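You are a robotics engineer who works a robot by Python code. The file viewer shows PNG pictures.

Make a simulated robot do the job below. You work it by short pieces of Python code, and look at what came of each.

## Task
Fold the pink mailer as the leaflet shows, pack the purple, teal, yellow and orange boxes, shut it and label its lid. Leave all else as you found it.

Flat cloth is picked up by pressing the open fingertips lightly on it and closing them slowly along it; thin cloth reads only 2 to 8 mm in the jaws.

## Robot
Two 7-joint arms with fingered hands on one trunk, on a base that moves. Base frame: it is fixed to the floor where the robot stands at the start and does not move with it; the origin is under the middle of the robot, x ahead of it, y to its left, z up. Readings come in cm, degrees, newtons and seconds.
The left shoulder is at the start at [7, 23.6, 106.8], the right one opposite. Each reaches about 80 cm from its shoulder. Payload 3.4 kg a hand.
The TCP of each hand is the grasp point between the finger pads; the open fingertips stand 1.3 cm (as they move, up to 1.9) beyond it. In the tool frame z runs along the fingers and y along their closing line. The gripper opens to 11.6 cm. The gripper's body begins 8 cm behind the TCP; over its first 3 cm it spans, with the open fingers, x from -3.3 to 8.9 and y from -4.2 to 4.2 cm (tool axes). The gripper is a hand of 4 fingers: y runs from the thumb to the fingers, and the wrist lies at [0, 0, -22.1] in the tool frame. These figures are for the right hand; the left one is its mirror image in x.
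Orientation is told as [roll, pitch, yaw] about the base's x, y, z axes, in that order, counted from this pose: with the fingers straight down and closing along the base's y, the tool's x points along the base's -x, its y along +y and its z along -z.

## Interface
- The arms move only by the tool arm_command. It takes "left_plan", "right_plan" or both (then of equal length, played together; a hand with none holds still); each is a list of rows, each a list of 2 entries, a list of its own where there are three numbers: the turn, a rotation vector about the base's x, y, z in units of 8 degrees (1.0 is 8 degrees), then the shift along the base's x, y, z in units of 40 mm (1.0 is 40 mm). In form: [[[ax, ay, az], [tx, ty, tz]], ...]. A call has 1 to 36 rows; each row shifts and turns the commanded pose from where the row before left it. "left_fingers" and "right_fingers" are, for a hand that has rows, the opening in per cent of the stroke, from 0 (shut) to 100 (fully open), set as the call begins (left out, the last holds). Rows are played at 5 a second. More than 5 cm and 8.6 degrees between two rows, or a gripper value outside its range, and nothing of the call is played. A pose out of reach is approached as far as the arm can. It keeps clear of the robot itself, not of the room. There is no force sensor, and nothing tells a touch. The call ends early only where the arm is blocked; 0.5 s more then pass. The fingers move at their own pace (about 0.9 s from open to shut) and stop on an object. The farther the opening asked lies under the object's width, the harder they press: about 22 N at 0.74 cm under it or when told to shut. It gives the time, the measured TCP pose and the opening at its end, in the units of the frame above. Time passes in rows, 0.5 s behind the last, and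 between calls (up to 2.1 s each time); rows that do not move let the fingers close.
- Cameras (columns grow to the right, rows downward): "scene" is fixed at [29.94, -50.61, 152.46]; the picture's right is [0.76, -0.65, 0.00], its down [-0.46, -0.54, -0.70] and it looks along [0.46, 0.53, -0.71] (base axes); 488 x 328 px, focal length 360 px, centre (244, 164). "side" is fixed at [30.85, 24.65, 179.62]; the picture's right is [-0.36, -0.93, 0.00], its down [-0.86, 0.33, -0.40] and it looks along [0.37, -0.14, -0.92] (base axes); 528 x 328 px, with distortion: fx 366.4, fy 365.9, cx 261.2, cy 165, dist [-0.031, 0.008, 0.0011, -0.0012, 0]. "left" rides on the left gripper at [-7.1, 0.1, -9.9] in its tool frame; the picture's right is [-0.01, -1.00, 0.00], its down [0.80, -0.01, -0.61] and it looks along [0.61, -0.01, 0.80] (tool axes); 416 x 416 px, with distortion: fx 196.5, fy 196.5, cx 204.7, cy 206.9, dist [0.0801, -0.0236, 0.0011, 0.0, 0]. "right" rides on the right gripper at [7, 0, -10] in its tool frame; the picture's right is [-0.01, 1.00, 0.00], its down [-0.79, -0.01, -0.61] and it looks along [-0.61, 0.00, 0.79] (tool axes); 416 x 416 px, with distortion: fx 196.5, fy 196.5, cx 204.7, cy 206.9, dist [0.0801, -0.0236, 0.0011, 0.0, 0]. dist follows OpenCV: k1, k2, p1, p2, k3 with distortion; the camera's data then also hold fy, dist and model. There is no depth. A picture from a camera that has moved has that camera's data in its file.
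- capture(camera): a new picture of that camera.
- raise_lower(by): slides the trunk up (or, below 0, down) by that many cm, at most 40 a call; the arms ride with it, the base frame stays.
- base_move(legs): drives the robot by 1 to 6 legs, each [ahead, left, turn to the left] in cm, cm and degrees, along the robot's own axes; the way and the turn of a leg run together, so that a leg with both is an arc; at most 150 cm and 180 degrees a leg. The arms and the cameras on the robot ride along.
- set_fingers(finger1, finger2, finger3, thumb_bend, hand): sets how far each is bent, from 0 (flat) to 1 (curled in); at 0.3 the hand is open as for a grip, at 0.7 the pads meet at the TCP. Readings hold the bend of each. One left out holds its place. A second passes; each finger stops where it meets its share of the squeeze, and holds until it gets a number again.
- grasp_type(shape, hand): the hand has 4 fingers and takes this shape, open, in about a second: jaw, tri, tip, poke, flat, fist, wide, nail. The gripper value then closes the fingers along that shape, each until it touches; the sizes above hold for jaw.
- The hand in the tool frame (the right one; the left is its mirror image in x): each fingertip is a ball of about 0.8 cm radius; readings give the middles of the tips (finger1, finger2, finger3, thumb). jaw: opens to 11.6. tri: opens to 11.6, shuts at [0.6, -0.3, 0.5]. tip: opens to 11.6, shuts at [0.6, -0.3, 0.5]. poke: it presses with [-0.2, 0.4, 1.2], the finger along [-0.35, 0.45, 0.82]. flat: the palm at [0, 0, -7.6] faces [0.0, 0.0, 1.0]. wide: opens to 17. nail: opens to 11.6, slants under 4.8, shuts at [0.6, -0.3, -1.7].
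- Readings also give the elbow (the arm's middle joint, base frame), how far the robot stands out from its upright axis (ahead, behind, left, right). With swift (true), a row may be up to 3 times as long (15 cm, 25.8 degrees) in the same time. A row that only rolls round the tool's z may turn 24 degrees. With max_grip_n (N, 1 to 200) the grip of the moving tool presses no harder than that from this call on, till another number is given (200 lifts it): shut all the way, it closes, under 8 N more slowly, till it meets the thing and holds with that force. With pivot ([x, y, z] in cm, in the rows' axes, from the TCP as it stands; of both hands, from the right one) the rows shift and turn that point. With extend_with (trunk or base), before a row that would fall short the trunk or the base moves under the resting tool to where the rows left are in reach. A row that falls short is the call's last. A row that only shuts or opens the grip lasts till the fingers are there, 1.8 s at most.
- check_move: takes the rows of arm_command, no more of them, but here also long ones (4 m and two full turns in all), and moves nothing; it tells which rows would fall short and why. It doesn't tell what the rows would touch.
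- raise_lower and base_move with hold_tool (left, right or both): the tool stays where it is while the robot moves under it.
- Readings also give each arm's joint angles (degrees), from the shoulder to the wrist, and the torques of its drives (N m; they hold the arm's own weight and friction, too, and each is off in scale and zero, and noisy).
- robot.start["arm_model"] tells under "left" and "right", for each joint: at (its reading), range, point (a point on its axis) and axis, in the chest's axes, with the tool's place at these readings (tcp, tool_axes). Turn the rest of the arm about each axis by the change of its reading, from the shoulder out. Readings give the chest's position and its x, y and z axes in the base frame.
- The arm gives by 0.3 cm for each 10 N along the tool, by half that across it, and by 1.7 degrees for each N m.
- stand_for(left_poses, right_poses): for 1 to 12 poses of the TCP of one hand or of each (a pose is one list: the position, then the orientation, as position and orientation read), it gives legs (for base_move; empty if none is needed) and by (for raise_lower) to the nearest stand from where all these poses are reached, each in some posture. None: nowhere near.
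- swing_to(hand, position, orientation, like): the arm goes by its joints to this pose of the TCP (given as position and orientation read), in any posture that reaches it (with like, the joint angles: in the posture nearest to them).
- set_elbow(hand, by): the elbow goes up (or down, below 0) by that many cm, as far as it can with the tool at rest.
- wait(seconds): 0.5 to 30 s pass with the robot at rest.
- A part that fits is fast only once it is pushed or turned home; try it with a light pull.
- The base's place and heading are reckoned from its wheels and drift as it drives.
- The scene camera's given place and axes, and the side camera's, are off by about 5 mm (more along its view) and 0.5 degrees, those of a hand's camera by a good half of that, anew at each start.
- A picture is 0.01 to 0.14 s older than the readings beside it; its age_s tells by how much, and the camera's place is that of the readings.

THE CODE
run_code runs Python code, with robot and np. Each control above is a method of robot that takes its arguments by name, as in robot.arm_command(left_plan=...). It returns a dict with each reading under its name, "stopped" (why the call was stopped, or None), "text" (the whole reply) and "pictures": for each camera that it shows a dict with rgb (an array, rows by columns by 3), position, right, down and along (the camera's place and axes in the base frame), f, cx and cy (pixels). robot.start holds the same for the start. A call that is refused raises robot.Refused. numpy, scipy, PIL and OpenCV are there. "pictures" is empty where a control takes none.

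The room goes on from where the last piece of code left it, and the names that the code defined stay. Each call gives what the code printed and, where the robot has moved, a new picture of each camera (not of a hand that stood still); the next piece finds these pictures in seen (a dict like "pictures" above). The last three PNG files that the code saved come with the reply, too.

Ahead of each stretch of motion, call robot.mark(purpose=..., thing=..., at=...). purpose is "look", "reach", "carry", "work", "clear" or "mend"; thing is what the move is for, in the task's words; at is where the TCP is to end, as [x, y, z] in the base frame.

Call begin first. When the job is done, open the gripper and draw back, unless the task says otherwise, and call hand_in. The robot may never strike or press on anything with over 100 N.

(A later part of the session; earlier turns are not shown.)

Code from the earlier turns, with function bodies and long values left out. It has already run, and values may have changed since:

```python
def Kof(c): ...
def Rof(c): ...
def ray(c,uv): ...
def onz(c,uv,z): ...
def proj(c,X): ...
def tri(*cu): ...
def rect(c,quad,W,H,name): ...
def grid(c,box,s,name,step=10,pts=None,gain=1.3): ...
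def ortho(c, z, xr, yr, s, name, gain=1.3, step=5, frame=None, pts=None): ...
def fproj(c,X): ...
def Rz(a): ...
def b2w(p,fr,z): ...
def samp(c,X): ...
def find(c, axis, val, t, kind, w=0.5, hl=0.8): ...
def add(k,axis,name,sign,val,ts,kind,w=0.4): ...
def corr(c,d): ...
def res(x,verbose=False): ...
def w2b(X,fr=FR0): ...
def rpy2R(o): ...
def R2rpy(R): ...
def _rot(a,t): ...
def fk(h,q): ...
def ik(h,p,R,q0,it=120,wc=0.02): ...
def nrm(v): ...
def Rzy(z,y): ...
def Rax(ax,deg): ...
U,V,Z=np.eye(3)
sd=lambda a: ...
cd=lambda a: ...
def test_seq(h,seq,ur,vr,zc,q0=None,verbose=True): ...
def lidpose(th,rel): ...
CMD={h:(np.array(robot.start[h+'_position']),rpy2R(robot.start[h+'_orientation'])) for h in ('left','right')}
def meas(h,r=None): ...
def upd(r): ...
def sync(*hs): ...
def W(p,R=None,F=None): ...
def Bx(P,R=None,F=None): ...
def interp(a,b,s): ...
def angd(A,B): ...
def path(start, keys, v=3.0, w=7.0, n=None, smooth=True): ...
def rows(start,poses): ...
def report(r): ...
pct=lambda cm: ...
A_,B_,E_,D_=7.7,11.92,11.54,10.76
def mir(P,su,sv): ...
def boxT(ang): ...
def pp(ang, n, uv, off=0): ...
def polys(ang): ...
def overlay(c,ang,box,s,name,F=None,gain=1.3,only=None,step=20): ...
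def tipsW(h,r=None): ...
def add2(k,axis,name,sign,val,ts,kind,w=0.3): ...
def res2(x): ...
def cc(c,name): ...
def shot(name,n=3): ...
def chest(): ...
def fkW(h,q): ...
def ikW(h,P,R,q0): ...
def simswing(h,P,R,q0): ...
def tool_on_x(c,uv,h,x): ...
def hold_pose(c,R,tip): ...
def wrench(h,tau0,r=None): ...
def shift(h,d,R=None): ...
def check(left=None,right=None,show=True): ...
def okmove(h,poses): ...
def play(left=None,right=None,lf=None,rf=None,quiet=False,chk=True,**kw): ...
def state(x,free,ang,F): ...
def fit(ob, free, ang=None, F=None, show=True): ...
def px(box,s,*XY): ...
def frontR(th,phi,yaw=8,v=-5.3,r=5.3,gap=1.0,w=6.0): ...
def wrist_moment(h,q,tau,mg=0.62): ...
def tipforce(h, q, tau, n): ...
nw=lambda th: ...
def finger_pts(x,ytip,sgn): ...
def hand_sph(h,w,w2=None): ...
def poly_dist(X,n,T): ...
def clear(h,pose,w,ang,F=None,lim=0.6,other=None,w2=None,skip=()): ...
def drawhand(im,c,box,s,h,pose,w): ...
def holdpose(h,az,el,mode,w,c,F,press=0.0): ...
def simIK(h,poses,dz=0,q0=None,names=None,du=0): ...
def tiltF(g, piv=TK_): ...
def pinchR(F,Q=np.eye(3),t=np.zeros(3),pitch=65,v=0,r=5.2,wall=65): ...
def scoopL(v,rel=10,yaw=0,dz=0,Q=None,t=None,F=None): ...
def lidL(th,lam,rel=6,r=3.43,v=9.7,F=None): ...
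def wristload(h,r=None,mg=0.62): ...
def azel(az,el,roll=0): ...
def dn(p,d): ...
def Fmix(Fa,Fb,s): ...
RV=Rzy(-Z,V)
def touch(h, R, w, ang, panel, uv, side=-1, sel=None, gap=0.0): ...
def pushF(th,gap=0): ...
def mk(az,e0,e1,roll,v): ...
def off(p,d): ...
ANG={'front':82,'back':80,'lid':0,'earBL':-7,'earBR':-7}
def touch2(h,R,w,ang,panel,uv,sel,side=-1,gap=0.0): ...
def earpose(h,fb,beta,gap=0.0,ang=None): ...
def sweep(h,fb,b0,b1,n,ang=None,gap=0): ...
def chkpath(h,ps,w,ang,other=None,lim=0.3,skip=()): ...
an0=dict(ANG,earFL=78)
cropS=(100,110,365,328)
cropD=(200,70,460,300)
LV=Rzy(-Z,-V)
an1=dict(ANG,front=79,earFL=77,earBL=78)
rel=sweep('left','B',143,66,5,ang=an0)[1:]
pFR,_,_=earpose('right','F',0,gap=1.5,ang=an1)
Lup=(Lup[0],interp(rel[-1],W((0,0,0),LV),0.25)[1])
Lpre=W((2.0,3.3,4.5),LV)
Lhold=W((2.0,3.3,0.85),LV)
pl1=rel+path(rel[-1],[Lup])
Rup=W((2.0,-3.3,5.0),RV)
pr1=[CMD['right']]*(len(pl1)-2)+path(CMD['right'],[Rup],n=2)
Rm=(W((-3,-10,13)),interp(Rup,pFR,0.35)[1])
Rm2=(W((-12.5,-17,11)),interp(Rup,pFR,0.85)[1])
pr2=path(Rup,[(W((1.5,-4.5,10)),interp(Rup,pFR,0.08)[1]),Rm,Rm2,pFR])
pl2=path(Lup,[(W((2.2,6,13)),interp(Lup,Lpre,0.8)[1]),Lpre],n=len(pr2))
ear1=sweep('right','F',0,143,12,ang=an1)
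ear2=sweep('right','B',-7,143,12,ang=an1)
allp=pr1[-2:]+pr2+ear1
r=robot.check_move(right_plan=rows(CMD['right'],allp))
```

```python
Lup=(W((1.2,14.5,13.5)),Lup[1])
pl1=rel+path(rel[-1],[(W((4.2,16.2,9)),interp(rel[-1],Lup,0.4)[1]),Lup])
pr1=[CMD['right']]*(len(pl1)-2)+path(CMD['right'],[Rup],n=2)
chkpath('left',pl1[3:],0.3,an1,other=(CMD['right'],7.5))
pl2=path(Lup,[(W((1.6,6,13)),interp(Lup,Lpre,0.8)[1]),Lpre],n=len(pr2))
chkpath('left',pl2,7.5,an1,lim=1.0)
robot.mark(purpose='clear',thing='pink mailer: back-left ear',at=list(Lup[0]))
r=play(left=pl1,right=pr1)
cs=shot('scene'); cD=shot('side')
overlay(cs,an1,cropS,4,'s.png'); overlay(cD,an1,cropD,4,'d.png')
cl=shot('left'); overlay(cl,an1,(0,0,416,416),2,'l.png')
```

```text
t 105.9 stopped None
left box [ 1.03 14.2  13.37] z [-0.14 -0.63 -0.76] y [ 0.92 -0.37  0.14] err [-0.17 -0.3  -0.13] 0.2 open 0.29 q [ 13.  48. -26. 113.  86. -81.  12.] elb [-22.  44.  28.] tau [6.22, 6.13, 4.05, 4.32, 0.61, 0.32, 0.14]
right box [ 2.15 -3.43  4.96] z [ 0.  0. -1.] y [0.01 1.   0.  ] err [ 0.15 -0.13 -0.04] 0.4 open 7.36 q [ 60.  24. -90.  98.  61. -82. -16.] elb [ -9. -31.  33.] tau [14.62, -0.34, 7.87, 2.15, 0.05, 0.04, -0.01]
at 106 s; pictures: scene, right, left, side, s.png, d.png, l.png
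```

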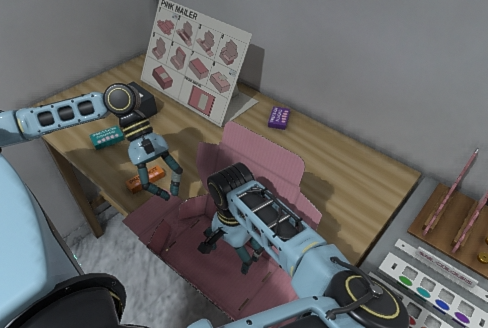

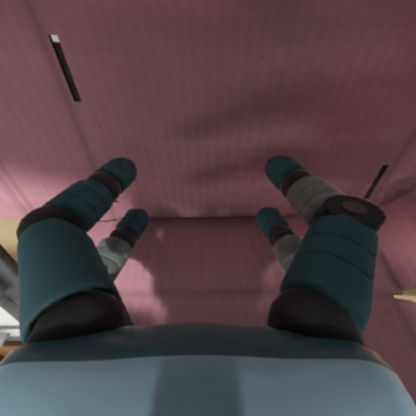

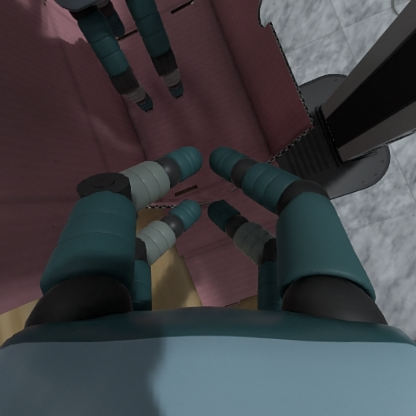

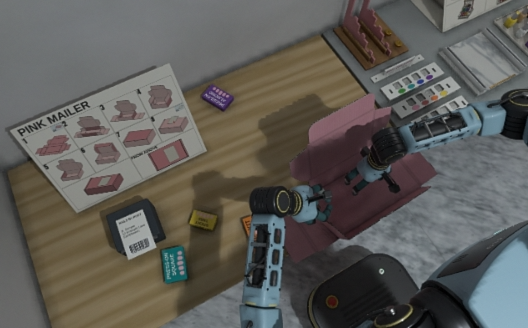

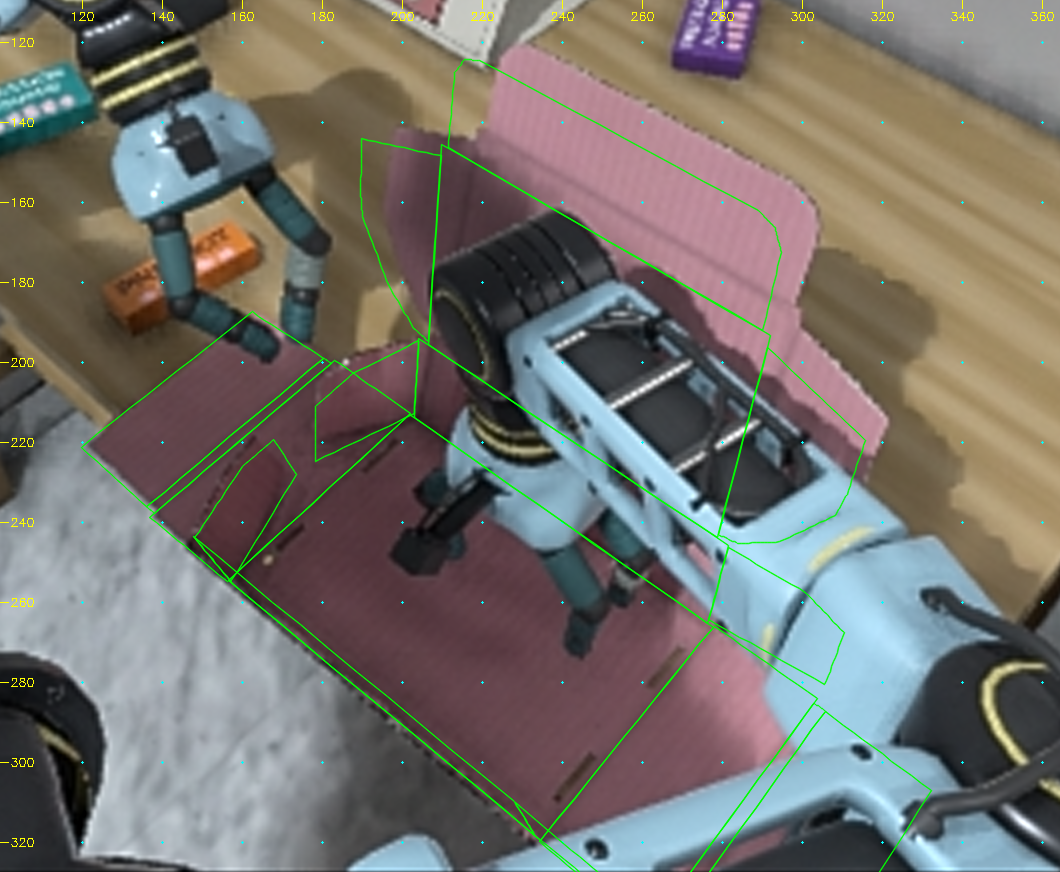

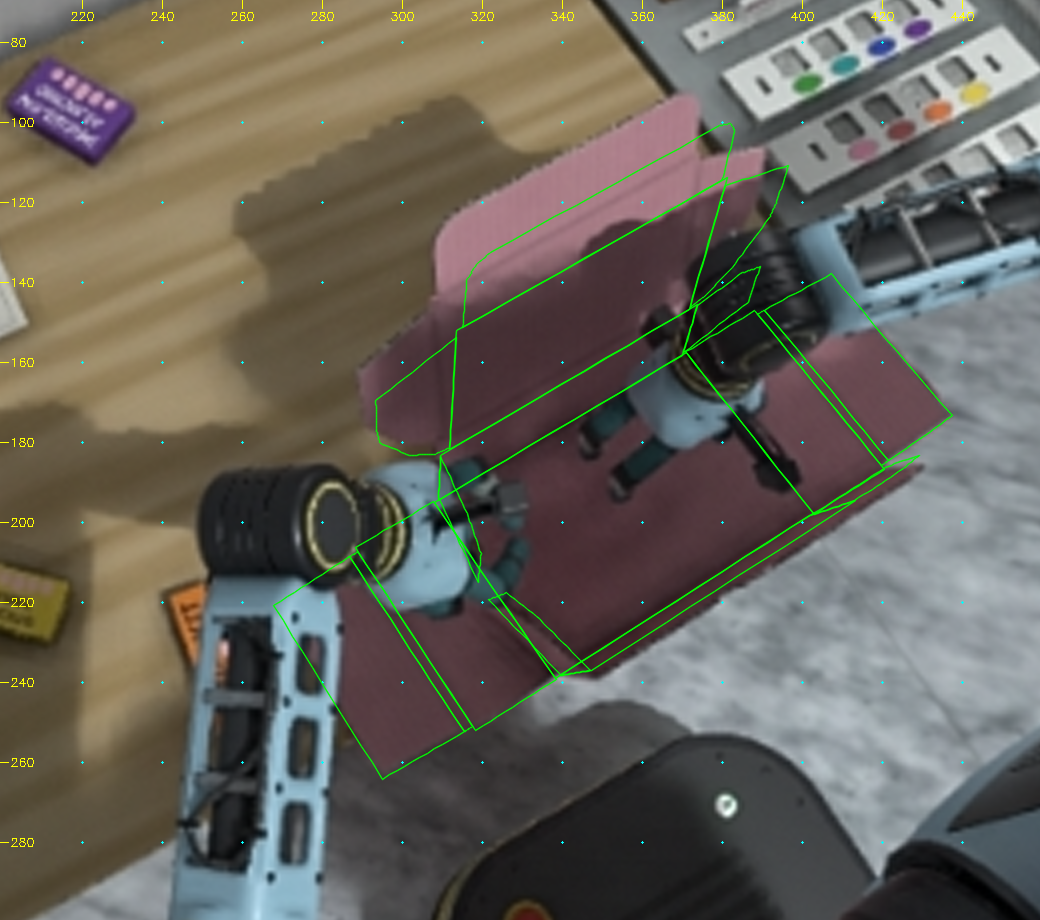

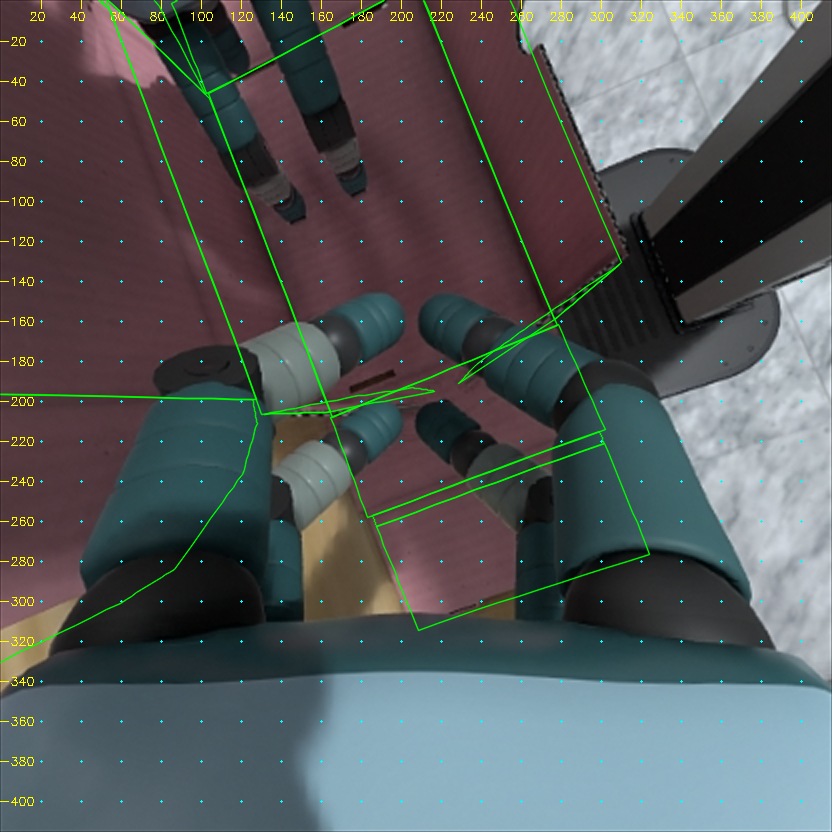

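```python
ob=[(cs,'tuck',((36.12,8),(36.12,-8)),[(232,122.3),(296,153.3)]),(cD,'tuck',((36.12,8),(36.12,-8)),[(318,120),(366,94.5)])]
a_,_=fit(ob,['back'],ang=an1)
an1=dict(an1,back=a_['back'],front=77,earBL=74,earFL=73)
pFR,_,_=earpose('right','F',0,gap=1.5,ang=an1)
Rm=(W((-3,-10,13)),interp(Rup,pFR,0.35)[1]); Rm2=(W((-12.5,-17,11)),interp(Rup,pFR,0.85)[1])
pr2=path(Rup,[(W((1.5,-4.5,10)),interp(Rup,pFR,0.08)[1]),Rm,Rm2,pFR])
pl2=path(Lup,[(W((1.6,7,13)),interp(Lup,Lpre,0.8)[1]),W((2,3.3,3.0),LV)],n=len(pr2))
for i,(a_,b_) in enumerate(zip(pl2,pr2)):
    c1,c2=clear('left',a_,7.5,an1,lim=1.0,other=(b_,0.3 if i>3 else 7)),clear('right',b_,0.3 if i>3 else 7,an1,lim=1.0)
    if c1 or c2: print(i,c1,c2)
robot.mark(purpose='reach',thing='pink mailer: front-right ear',at=list(pFR[0]))
r=play(left=pl2,right=pr2,lf=pct(7.5),rf=0)
cs=shot('scene'); cD=shot('side')
overlay(cs,an1,cropS,4,'s.png'); overlay(cD,an1,cropD,4,'d.png')
cr=shot('right'); overlay(cr,an1,(0,0,416,416),2,'r.png')
```

```text
{'back': (72.65, 0.43)} res [ 1.9 -0.2 -0.5 -0. ]
t 111.2 stopped None
left box [1.76 3.16 3.06] z [-0.  0. -1.] y [ 0. -1. -0.] err [-0.24 -0.14  0.06] 0.2 open 7.41 q [ 41.  20. -72.  96.  45. -92. -20.] elb [-11.  31.  26.] tau [8.96, -2.08, 4.09, 4.35, 0.14, -0.13, 0.14]
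right box [-12.98 -16.87   2.66] z [ 0.45  0.64 -0.62] y [ 0.82 -0.58 -0.  ] err [ 0.26  0.15 -0.19] 0.5 open 0.0 q [ 19.  84. -94. 126.  86.  14.  38.] elb [-30. -49.  40.] tau [2.34, 9.0, 2.84, 2.94, -0.03, 0.32, -0.01]
at 111 s; pictures: scene, right, left, side, s.png, d.png, r.png
```

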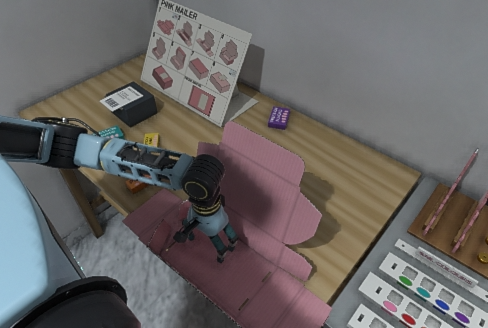

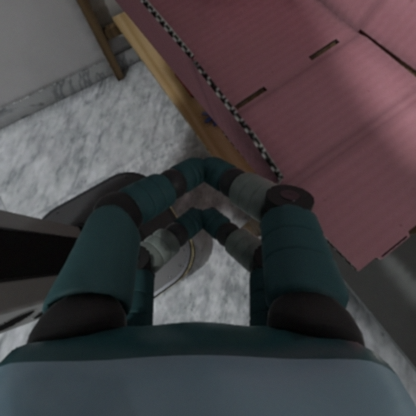

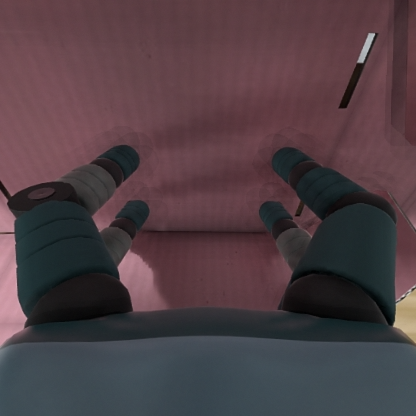

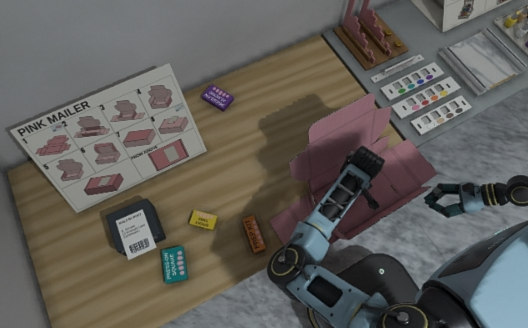

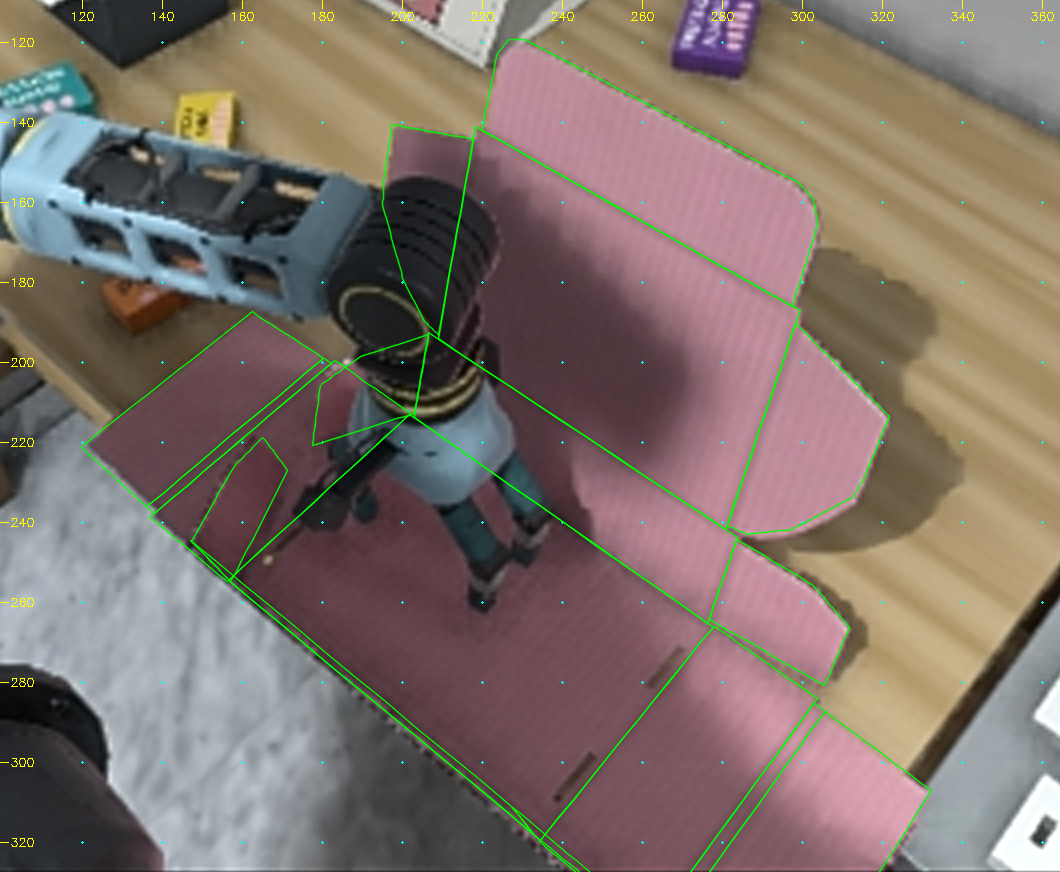

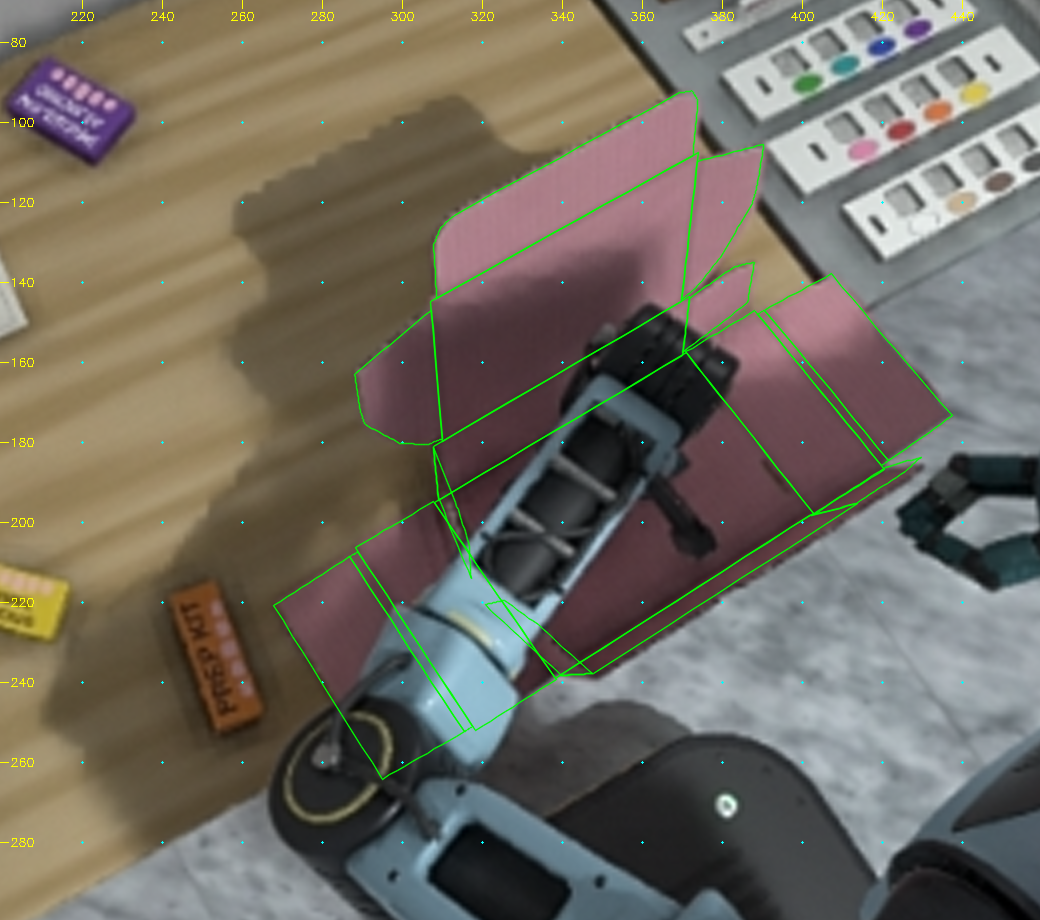

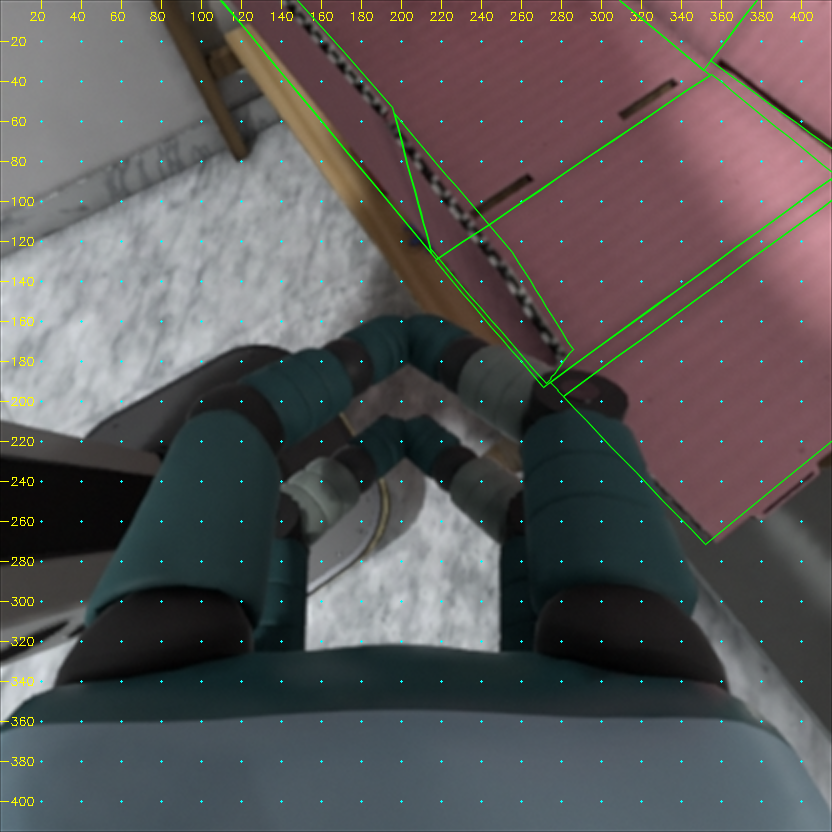

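```python
an1=dict(an1,front=73)
bs=np.linspace(0,145,13)
ear1=[earpose('right','F',b,0,dict(an1,front=np.interp(b,[0,30,100,145],[73,82,78,72])))[0] for b in bs]
pr=[CMD['right']]+ear1+[ear1[-1]]*3
pl=path(CMD['left'],[Lhold],n=2)
for i,(p,b) in enumerate(zip(ear1,bs)):
    print(i,Bx(p[0]),clear('right',p,0.0,dict(an1,earFR=b),lim=0.6,other=(Lhold,7.5),skip=('earFR',)))
al=[CMD['right']]+pr; print(max(np.linalg.norm(al[i+1][0]-al[i][0]) for i in range(len(pr))),max(angd(al[i+1][1],al[i][1]) for i in range(len(pr))))
robot.mark(purpose='work',thing='pink mailer: front-right ear',at=list(ear1[-1][0]))
r=play(left=pl,right=pr)
a=dict(an1,earFR=145)
cs=shot('scene'); cD=shot('side')
overlay(cs,a,cropS,4,'s.png'); overlay(cD,a,cropD,4,'d.png')
cr=shot('right'); overlay(cr,a,(0,0,416,416),2,'r.png')
```

```text
0 [-12.12 -17.02   2.92] {}
1 [-10.47 -17.36   3.49] {}
2 [ -8.91 -17.38   3.84] {}
3 [ -7.68 -17.22   4.01] {}
4 [ -6.69 -16.87   4.19] {}
5 [ -5.77 -16.28   4.38] {}
6 [ -4.95 -15.49   4.58] {}
7 [ -4.33 -14.59   4.76] {}
8 [ -3.89 -13.76   4.91] {}
9 [ -3.67 -12.78   5.1 ] {}
10 [ -3.7  -11.65   5.27] {}
11 [ -3.98 -10.47   5.36] {}
12 [-4.57 -9.3   5.34] {}
1.7773096691599695 4.0697827289559525
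t 115.4 stopped None
left box [1.76 3.26 1.5 ] z [ 0.  0. -1.] y [ 0. -1.  0.] err [-0.24 -0.04  0.65] 0.2 open 7.46 q [ 40.  19. -73.  93.  44. -90. -21.] elb [-11.  31.  26.] tau [3.28, 1.08, -0.64, 0.33, -0.22, 1.3, 0.05]
right box [-4.32 -9.27  5.29] z [-0.08  0.7  -0.7 ] y [ 0.99  0.12 -0.  ] err [ 0.25  0.03 -0.05] 0.4 open 0.0 q [  95.   46. -147.  110.  -13.   19.  153.] elb [-11. -41.  45.] tau [12.69, -1.23, 5.94, 1.0, 0.2, 0.33, -0.01]
at 115 s; pictures: scene, right, left, side, s.png, d.png, r.png
```

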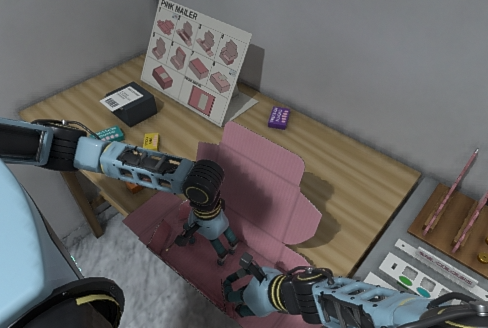

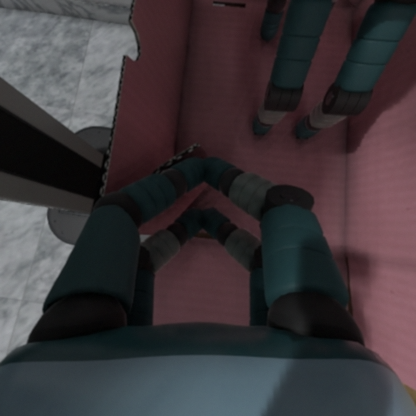

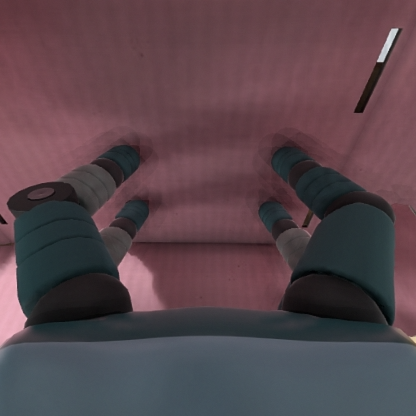

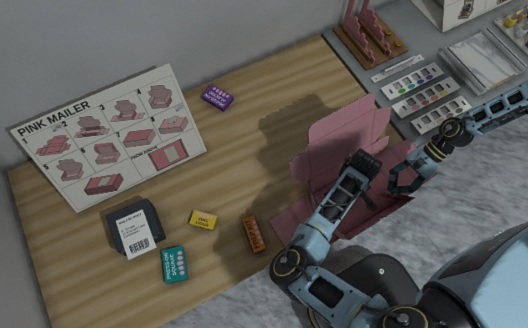

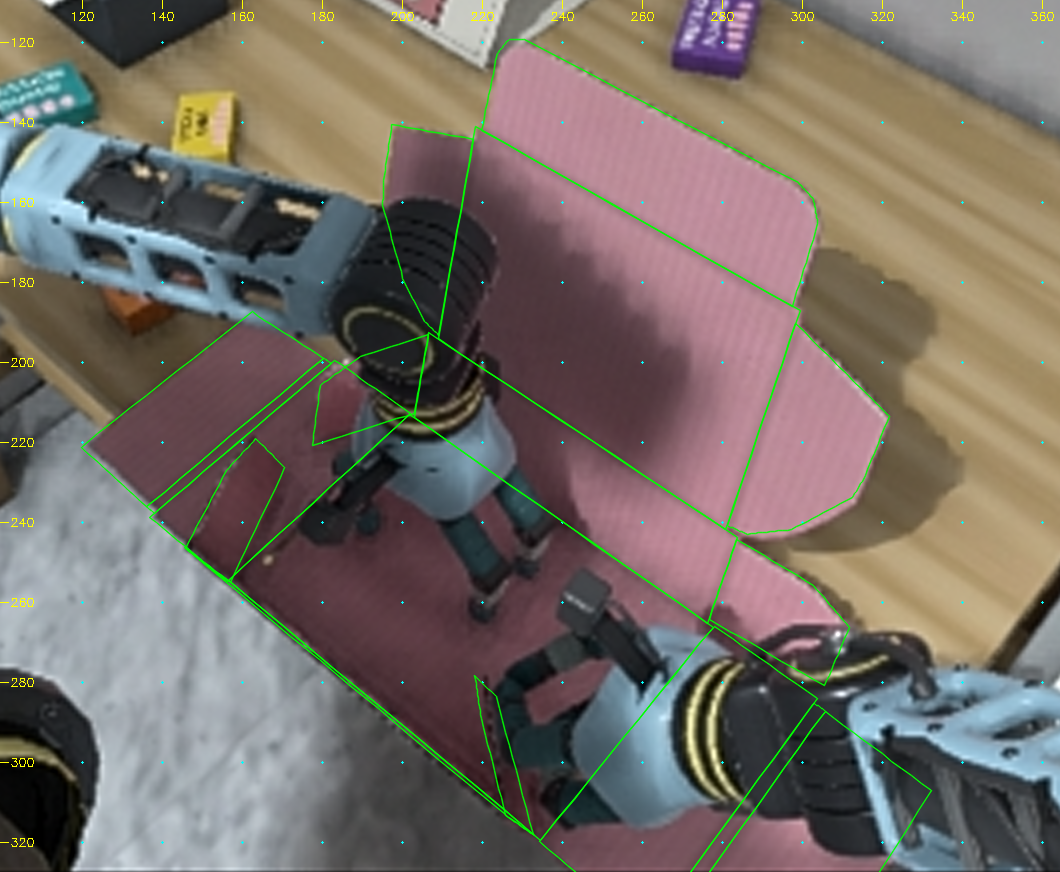

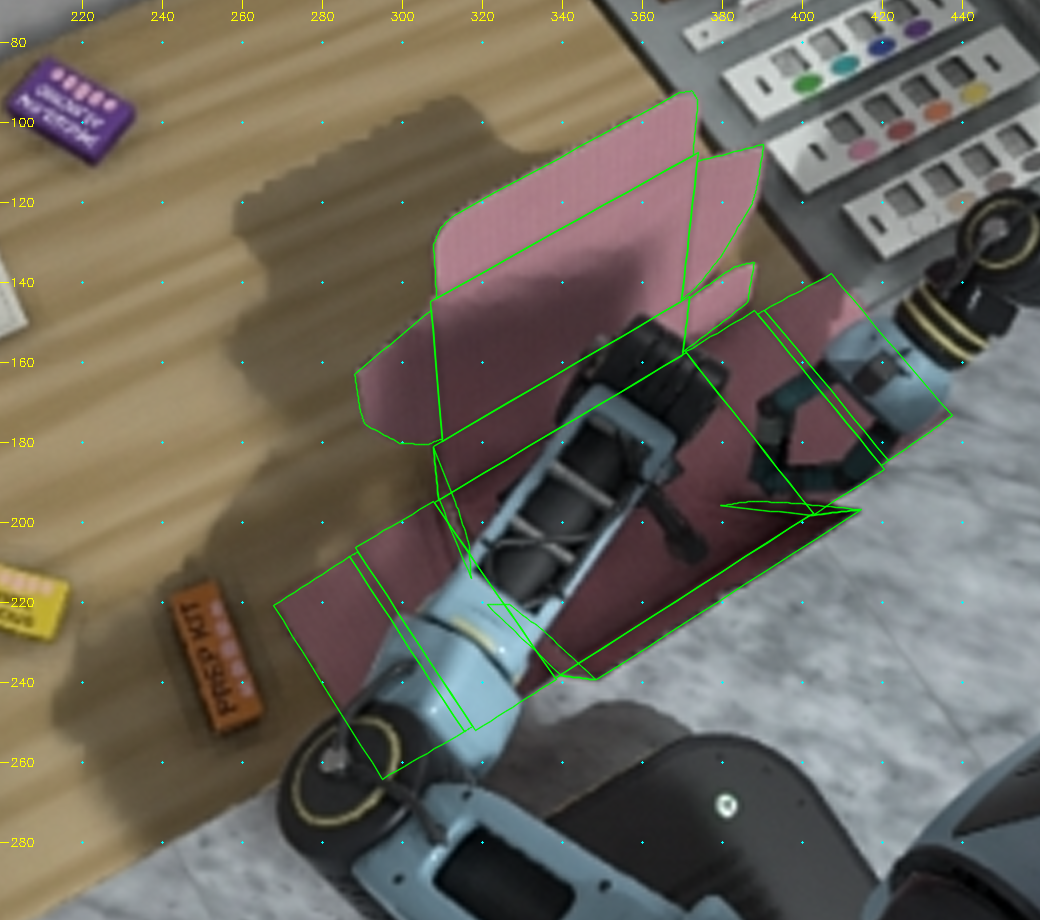

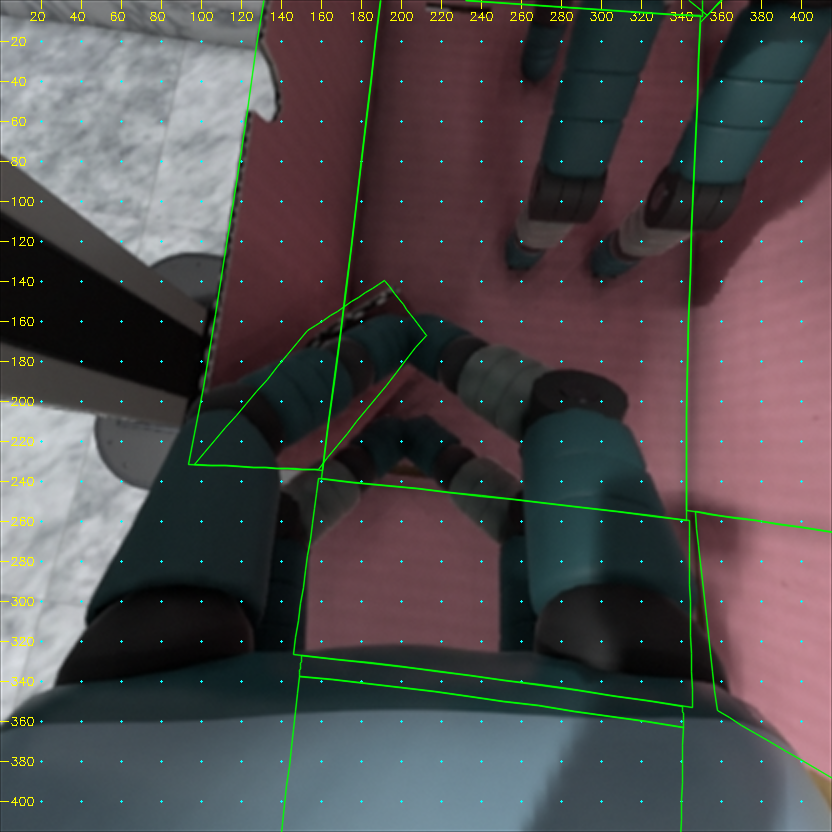

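```python
an2=dict(an1,earFR=75)
relF=[earpose('right','F',b,0,an1)[0] for b in np.linspace(145,66,5)[1:]]
bsB=np.linspace(-7,146,13)
earB=[earpose('right','B',b,0,dict(an2,back=np.interp(b,[-7,30,100,146],[73,79,76,71])))[0] for b in bsB]
pB,_,_=earpose('right','B',-7,1.2,an2)
print(Bx(relF[-1][0]),Bx(pB[0]))
RB=pB[1]
go=path(relF[-1],[(W((0,-19.5,4.6)),interp(relF[-1],pB,0.4)[1]),(W((8,-22.0,4.0)),RB),(W((14.0,-21.5,3.4)),RB),pB],v=3.2)
print(len(go)); chkpath('right',go,0,an2,other=(Lhold,7.5),lim=1.0)
for i,(p,b) in enumerate(zip(earB,bsB)):
    print(i,Bx(p[0]),clear('right',p,0.0,dict(an2,earBR=b),lim=0.6,other=(Lhold,7.5),skip=('earBR',)))
print(okmove('right',relF+go+earB))
q=simIK('right',[relF[-1],go[3],go[6],pB,earB[4],earB[8],earB[-1]],0)
```

```text
[ -5.92 -15.99   4.84] [ 16.04 -16.89   1.62]
9
  row 5 [ 10.8  -22.17   3.8 ] {'earBR': ('thn', 0.9)}
  row 6 [ 13.69 -21.68   3.49] {'table': ('f2T', 0.9)}
  row 7 [ 15.03 -20.03   2.8 ] {'table': ('f2T', 0.2)}
  row 8 [ 16.04 -16.89   1.62] {'table': ('f2T', -0.8)}
0 [ 14.23 -17.12   2.22] {'table': ('f2T', -0.4)}
1 [ 12.03 -17.92   2.99] {'table': ('f2T', 0.4)}
2 [  9.96 -18.05   3.57] {}
3 [  8.3  -17.8    3.92] {}
4 [  7.   -17.24   4.21] {}
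5 [  6.06 -16.62   4.44] {}
6 [  5.23 -15.83   4.67] {}
7 [  4.56 -14.83   4.88] {}
8 [  4.1  -13.8    5.05] {}
9 [  3.85 -12.79   5.22] {}
10 [  3.83 -11.67   5.38] {}
11 [  4.13 -10.41   5.45] {}
12 [ 4.75 -9.16  5.38] {}
('12', 'the arm is stretched')
right 0 err 0.0 0.0 q [  81.   73. -137.  116.  -25.   15.  156.] elb [-27. -49.  42.] wr [-15. -33.  19.]
right 1 err 0.0 0.0 q [  66.   59. -112.   77.  -18.   51.  148.] elb [-22. -45.  38.] wr [ -1. -40.  17.]
right 2 err 0.0 0.0 q [  59.   31. -100.   27.  -19.   77.  146.] elb [-16. -35.  32.] wr [  9. -40.  15.]
right 3 err 0.7 0.7 q [ 56.  18. -90.  11. -28.  78. 146.] elb [-14. -29.  31.] wr [ 10. -35.  14.]
right 4 err 0.0 0.0 q [  71.   50. -117.   75.  -17.   49.  151.] elb [-19. -43.  38.] wr [  2. -35.  17.]
right 5 err 0.0 0.0 q [  82.   51. -130.   91.  -17.   34.  156.] elb [-18. -43.  41.] wr [ -1. -31.  20.]
right 6 err 0.0 0.0 q [  94.   40. -144.   97.    4.   19.  151.] elb [-14. -39.  45.] wr [ -2. -25.  21.]
at 115 s; pictures: scene, side
```

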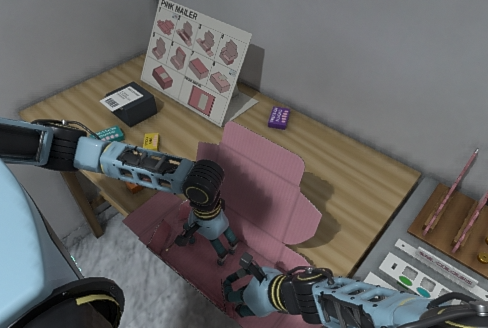

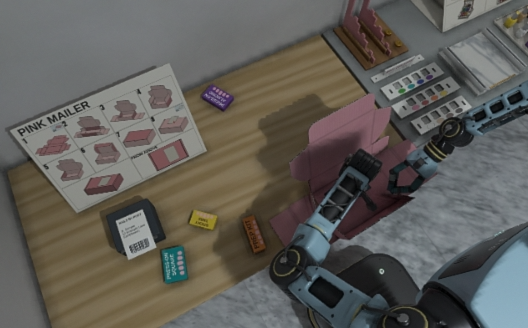

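```python
WI,WO=8.4,0.6
def sideR_(h,psi,rho):
    s=1 if h=='left' else -1
    return Rax(np.array([s,0,0.]),rho)@Rzy([cd(psi),-s*sd(psi),0],Z)
def sideang(h,th,p1,p2,ang):
    c='L' if h=='left' else 'R'; a=dict(ang); a['side'+c]=th; a['spine'+c]=p1; a['inner'+c]=p2
    for fb in 'FB': a['ear'+fb+c]=float(np.interp(th,[50,90],[ang.get('ear'+fb+c,75),89]))
    return a
def sidepose(h,th,p1,p2,aa,u,psi,rho,ang,gap=0.0,sel=('f2T',),wi=None):
    s=1 if h=='left' else -1; c='L' if s>0 else 'R'; a=sideang(h,th,p1,p2,ang); R=sideR_(h,psi,rho)
    S,N=hand_sph(h,wi or WI,WO); X=S[:,:3]@R.T; T=boxT(a); pn=('inner' if aa>7.68 else 'side')+c; Rp,t=T[pn]; n=-Rp[:,2]
    P=Rp@np.array([u,s*(11.92+aa),0])+t-X[np.isin(N,sel)].mean(0)+n*2.5
    m=np.char.startswith(N,'f1')|np.char.startswith(N,'f2')
    for k in range(100):
        d=np.min([poly_dist(X[m]+P,q+c,T) for q in('side','spine','inner')],0)-S[m,3]
        if d.min()<=gap+0.02: break
        P=P-n*0.04
    return W(P,R),str(N[m][d.argmin()]),a
def tipsB(h,pose,wi=None):
    S,N=hand_sph(h,wi or WI,WO); X=Bx(pose[0]+S[:,:3]@pose[1].T); return {n:X[N==n+'T'][0].round(1).tolist() for n in('f1','f2','f3','th')}
an3=dict(an2,earBR=75)
A=[(0,0,0,8.6,-6.85,40,0),(15,0,0,9.5,-6.75,50,8),(30,0,0,10.5,-6.6,65,18),(45,0,0,11.5,-6.3,80,30),(60,0,0,12.4,-4,90,42),(75,0,0,13,-0.5,90,52),(90,0,0,13.3,1.9,90,60),
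   (94,15,12,13.0,1.9,90,60),(93,40,12,12.5,1.9,90,60),(90,78,12,11.7,1.9,90,62)]
PA=[]
for x in A:
    p,inf,a=sidepose('right',*x,an3); PA.append(p)
    print(x[:3],Bx(p[0]),inf,tipsB('right',p),clear('right',p,WI,a,lim=0.8,other=(Lhold,7.5),w2=WO))
for dz in (0,-6,-10):
    print('dz',dz); q=simIK('right',[relF[-1],go[6],pB,earB[6],earB[-1],earB[6],(W((-8,-25,3)),interp(earB[6],PA[0],0.5)[1])]+PA[::2]+[PA[-1],W((0,-11.55,3),RV)],dz)
    simIK('left',[Lhold],dz)
```

```text
(0, 0, 0) [ -8.45 -19.39  -6.02] f2d {'f1': [-9.3, -17.6, -1.0], 'f2': [-6.8, -20.5, -1.0], 'f3': [-6.8, -20.5, -7.1], 'th': [-9.3, -17.6, -7.1]} {'sideR': ('f1n', 0.8), 'spineR': ('f2n', 0.4), 'innerR': ('f2d', 0.0), 'table': ('f2T', 0.3)}
(15, 0, 0) [ -8.53 -21.21  -3.52] f2d {'f1': [-9.7, -18.9, 1.2], 'f2': [-6.8, -21.3, 1.6], 'f3': [-6.8, -22.2, -4.5], 'th': [-9.7, -19.8, -4.8]} {'innerR': ('f2d', -0.0)}
(30, 0, 0) [ -8.53 -22.7   -0.43] f2n {'f1': [-10.0, -20.0, 3.9], 'f2': [-6.6, -21.5, 4.4], 'f3': [-6.6, -23.4, -1.4], 'th': [-10.0, -21.8, -1.9]} {'innerR': ('f2n', -0.0), 'table': ('f3T', -0.0)}
(45, 0, 0) [ -8.26 -23.39   3.19] f2n {'f1': [-10.0, -20.2, 7.1], 'f2': [-6.3, -20.7, 7.4], 'f3': [-6.3, -23.8, 2.2], 'th': [-10.0, -23.2, 1.8]} {'innerR': ('f2n', -0.0)}
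(60, 0, 0) [ -5.9  -22.72   6.85] f2n {'f1': [-7.8, -19.0, 10.2], 'f2': [-4.0, -19.0, 10.2], 'f3': [-4.0, -23.1, 5.7], 'th': [-7.8, -23.1, 5.7]} {'innerR': ('f2n', -0.0)}
(75, 0, 0) [ -2.4  -20.56   9.6 ] f1n {'f1': [-4.3, -16.3, 12.3], 'f2': [-0.5, -16.3, 12.3], 'f3': [-0.5, -21.1, 8.5], 'th': [-4.3, -21.1, 8.5]} {'innerR': ('f1n', -0.0)}
(90, 0, 0) [  0.   -17.64  11.23] f1n {'f1': [-1.9, -13.1, 13.3], 'f2': [1.9, -13.1, 13.3], 'f3': [1.9, -18.3, 10.2], 'th': [-1.9, -18.3, 10.2]} {'innerR': ('f1n', 0.0)}
(94, 15, 12) [ -0.   -14.08  10.74] f1n {'f1': [-1.9, -9.5, 12.8], 'f2': [1.9, -9.5, 12.8], 'f3': [1.9, -14.8, 9.8], 'th': [-1.9, -14.8, 9.8]} {'innerR': ('f1n', 0.0)}
(93, 40, 12) [ -0.   -12.3    9.04] f1n {'f1': [-1.9, -7.7, 11.1], 'f2': [1.9, -7.7, 11.1], 'f3': [1.9, -13.0, 8.1], 'th': [-1.9, -13.0, 8.1]} {'earFR': ('thn', 0.8), 'innerR': ('f1n', -0.0)}
(90, 78, 12) [ -0.   -11.84   6.1 ] f1T {'f1': [-1.9, -7.2, 8.0], 'f2': [1.9, -7.2, 8.0], 'f3': [1.9, -12.6, 5.1], 'th': [-1.9, -12.6, 5.1]} {'earFR': ('thT', 0.0), 'earBR': ('f3T', 0.0), 'sideR': ('f3T', -0.2), 'innerR': ('f1T', -0.0)}
dz 0
right 0 err 0.0 0.0 q [  81.   73. -137.  116.  -25.   15.  156.] elb [-27. -49.  42.] wr [-15. -33.  19.]
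right 1 err 0.0 0.0 q [  59.   31. -100.   27.  -19.   77.  146.] elb [-16. -35.  32.] wr [  9. -40.  15.]
right 2 err 0.7 0.7 q [ 56.  18. -91.  11. -27.  78. 146.] elb [-14. -29.  31.] wr [ 10. -35.  14.]
right 3 err 0.0 0.0 q [  76.   52. -123.   84.  -19.   42.  154.] elb [-19. -44.  40.] wr [  0. -33.  19.]
right 4 err 0.0 0.0 q [  94.   40. -144.   97.    4.   19.  151.] elb [-14. -39.  45.] wr [ -2. -25.  21.]
right 5 err 0.0 0.0 q [  76.   52. -123.   84.  -18.   42.  154.] elb [-19. -44.  40.] wr [  0. -33.  19.]
right 6 err 0.0 0.0 q [  4.  84. -72. 106.  28.  32.  47.] elb [-35. -50.  41.] wr [-24. -42.  14.]
right 7 err 0.0 0.0 q [ -6.  41. -65.  57.  30.  70.   1.] elb [-38. -39.  23.] wr [-30. -35.  -6.]
right 8 err 0.0 0.0 q [  3.  68. -69.  84.   9.  51.  13.] elb [-35. -48.  33.] wr [-23. -43.   6.]
right 9 err 0.0 0.0 q [ 28.  81. -69. 107. -50.  47.  77.] elb [-33. -50.  40.] wr [-11. -40.  22.]
right 10 err 0.0 0.0 q [ 45.  70. -69. 116. -87.  58. 124.] elb [-28. -48.  38.] wr [ -5. -29.  30.]
right 11 err 0.0 0.0 q [ 42.  60. -69. 115. -97.  58. 133.] elb [-25. -46.  35.] wr [ -6. -24.  28.]
right 12 err 0.0 0.0 q [  34.   55.  -63.  112. -105.   61.  133.] elb [-26. -44.  32.] wr [ -6. -22.  26.]
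right 13 err 0.0 0.0 q [  39.   38.  -70.  107. -131.   88.  151.] elb [-21. -38.  28.] wr [ -6. -12.  25.]
left 0 err 0.0 0.0 q [ 56.  20. -92.  91.  58. -78. -13.] elb [-15.  31.  31.] wr [-5.  3. 23.]
dz -6
right 0 err 5.8 5.8 q [ 104.   81. -146.  126.  -48.   21.  171.] elb [-31. -50.  39.] wr [-13. -33.  21.]
right 1 err 0.0 0.0 q [  71.   44. -111.   51.  -14.   69.  151.] elb [-17. -40.  32.] wr [  9. -40.  15.]
right 2 err 0.0 0.0 q [  69.   33. -110.   42.  -12.   68.  152.] elb [-14. -36.  30.] wr [ 11. -35.  13.]
right 3 err 0.0 0.0 q [  89.   57. -129.   94.  -21.   42.  162.] elb [-20. -45.  38.] wr [  0. -33.  19.]
right 4 err 1.2 1.2 q [ 106.   43. -146.  106.   -4.   20.  163.] elb [-16. -41.  43.] wr [ -2. -24.  22.]
right 5 err 0.0 0.0 q [  89.   57. -129.   94.  -21.   42.  161.] elb [-20. -45.  38.] wr [  0. -33.  19.]
right 6 err 0.0 0.0 q [ 17.  96. -82. 119.  30.  30.  49.] elb [-36. -51.  40.] wr [-24. -42.  14.]
right 7 err 0.0 0.0 q [ -6.  56. -70.  81.  41.  63.  -8.] elb [-38. -45.  22.] wr [-30. -35.  -6.]
right 8 err 0.0 0.0 q [  4.  80. -69. 100.  15.  47.  11.] elb [-35. -50.  33.] wr [-23. -43.   6.]
right 9 err 0.0 0.0 q [ 21.  89. -56. 116. -49.  50.  83.] elb [-34. -51.  38.] wr [-11. -40.  22.]
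right 10 err 0.0 0.0 q [ 45.  73. -59. 121. -84.  66. 128.] elb [-28. -49.  33.] wr [ -5. -29.  30.]
right 11 err 0.0 0.0 q [ 51.  64. -69. 121. -92.  63. 137.] elb [-25. -47.  32.] wr [ -6. -24.  28.]
right 12 err 0.0 0.0 q [ 46.  61. -68. 119. -98.  63. 138.] elb [-25. -46.  30.] wr [ -6. -22.  26.]
right 13 err 0.0 0.0 q [  48.   41.  -72.  115. -123.   93.  156.] elb [-19. -39.  25.] wr [ -6. -12.  25.]
left 0 err 0.0 0.0 q [ 68.  23. -96.  99.  67. -80.  -8.] elb [-13.  32.  30.] wr [-5.  3. 23.]
dz -10
right 0 err 8.8 16.1 q [ 46.  91. -84. 131. -61.  29. 171.] elb [-35. -51.  34.] wr [-15. -33.  19.]
right 1 err 0.0 0.0 q [  79.   48. -115.   60.  -14.   68.  155.] elb [-17. -42.  31.] wr [  9. -40.  15.]
right 2 err 0.0 0.0 q [  77.   39. -116.   53.  -10.   65.  155.] elb [-15. -39.  29.] wr [ 11. -35.  13.]
right 3 err 0.0 0.0 q [  98.   60. -133.   99.  -23.   43.  167.] elb [-21. -46.  36.] wr [  0. -33.  19.]
right 4 err 2.6 2.6 q [ 114.   45. -146.  111.  -10.   22.  171.] elb [-17. -41.  42.] wr [ -2. -24.  22.]
right 5 err 0.0 0.0 q [  99.   60. -133.   99.  -22.   43.  167.] elb [-21. -46.  36.] wr [  0. -33.  19.]
right 6 err 0.0 0.0 q [ 25. 104. -87. 126.  26.  29.  56.] elb [-38. -51.  39.] wr [-24. -42.  14.]
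right 7 err 0.0 0.0 q [ -5.  64. -73.  93.  46.  61. -13.] elb [-37. -47.  21.] wr [-30. -35.  -6.]
right 8 err 0.0 0.0 q [  4.  88. -68. 109.  18.  46.  11.] elb [-35. -51.  32.] wr [-23. -43.   6.]
right 9 err 0.0 0.0 q [  7.  96. -38. 120. -43.  50.  84.] elb [-35. -51.  37.] wr [-11. -40.  22.]
right 10 err 0.0 0.0 q [ 43.  73. -50. 124. -81.  72. 131.] elb [-28. -49.  30.] wr [ -5. -29.  30.]
right 11 err 0.0 0.0 q [ 59.  66. -71. 124. -86.  65. 139.] elb [-25. -47.  30.] wr [ -6. -24.  28.]
right 12 err 0.0 0.0 q [ 59.  64. -75. 123. -91.  63. 141.] elb [-24. -47.  29.] wr [ -6. -22.  26.]
right 13 err 0.0 0.0 q [  58.   43.  -76.  118. -114.   93.  160.] elb [-18. -40.  25.] wr [ -6. -12.  25.]
left 0 err 0.0 0.0 q [ 76.  23. -98. 103.  74. -80.  -6.] elb [-12.  32.  29.] wr [-5.  3. 23.]
at 115 s; pictures: none, as the robot has not moved
```

```python
def earB2(h,beta,gap,ang):
    s=1 if h=='left' else -1; nm='earB'+('L' if s>0 else 'R'); ang=dict(ang); ang[nm]=beta
    az=np.interp(beta,[-7,40,90,145],[-87,-90,-90,-84]); el=np.interp(beta,[-7,60,145],[38,40,45])
    R=azel(az*s,el,-90*s); lever=np.interp(beta,[-7,60,145],[5.6,5.4,5.3]); hh=np.interp(beta,[-7,40,100],[4.7,3.6,3.2])
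    return touch2(h,R,0.0,ang,nm,(A_+hh,s*(E_+lever)),['f3T','thT'],gap=gap)
earB=[earB2('right',b,0,dict(an2,back=np.interp(b,[-7,30,100,146],[73,79,76,71])))[0] for b in bsB]
pB,inf=earB2('right',-7,0.7,an2); print(Bx(pB[0]),inf)
RB=pB[1]
go=path(relF[-1],[(W((0,-19.8,4.8)),interp(relF[-1],pB,0.4)[1]),(W((8,-22.2,4.2)),RB),(W((13.6,-21.3,3.6)),RB),pB],v=3.2)
print(len(go)); chkpath('right',go,0,an2,other=(Lhold,7.5),lim=1.0)
for i,(p,b) in enumerate(zip(earB,bsB)):
    print(i,Bx(p[0]),clear('right',p,0.0,dict(an2,earBR=b,back=np.interp(b,[-7,30,100,146],[73,79,76,71])),lim=0.8,other=(Lhold,7.5),skip=('earBR',)))
print(okmove('right',relF+go+earB))
q=simIK('right',[relF[-1],go[3],go[6],pB,earB[4],earB[8],earB[-1]],0)
```

```text
[ 14.42 -17.03   3.38] ('thd', [15.1, -18.1])
8
  row 7 [ 14.42 -17.03   3.38] {'earBR': ('thd', 0.7), 'table': ('f2T', 0.9)}
0 [ 13.02 -17.21   3.83] {}
1 [ 11.58 -17.76   4.04] {}
2 [  9.91 -17.95   4.2 ] {}
3 [  8.28 -17.77   4.23] {}
4 [  6.96 -17.27   4.28] {}
5 [  5.94 -16.65   4.44] {}
6 [  5.08 -15.87   4.59] {}
7 [  4.37 -14.87   4.71] {}
8 [  3.88 -13.79   4.8 ] {}
9 [  3.64 -12.73   4.94] {}
10 [  3.65 -11.57   5.08] {}
11 [  3.98 -10.29   5.13] {}
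12 [ 4.66 -9.04  5.05] {}
ok
right 0 err 0.0 0.0 q [  81.   73. -137.  116.  -25.   15.  156.] elb [-27. -49.  42.] wr [-15. -33.  19.]
right 1 err 0.0 0.0 q [  71.   59. -117.   80.  -20.   46.  153.] elb [-22. -46.  39.] wr [ -1. -39.  18.]
right 2 err 0.0 0.0 q [  67.   39. -112.   49.  -16.   61.  151.] elb [-16. -39.  36.] wr [  8. -38.  17.]
right 3 err 0.0 0.0 q [  68.   36. -114.   50.  -14.   57.  153.] elb [-15. -37.  36.] wr [  8. -34.  17.]
right 4 err 0.0 0.0 q [  75.   51. -121.   77.  -19.   46.  154.] elb [-18. -43.  39.] wr [  2. -34.  18.]
right 5 err 0.0 0.0 q [  84.   51. -132.   91.  -17.   33.  157.] elb [-18. -43.  42.] wr [ -1. -30.  20.]
right 6 err 0.0 0.0 q [  93.   39. -143.   97.    4.   19.  150.] elb [-14. -39.  45.] wr [ -2. -25.  21.]
at 115 s; pictures: scene, side
```

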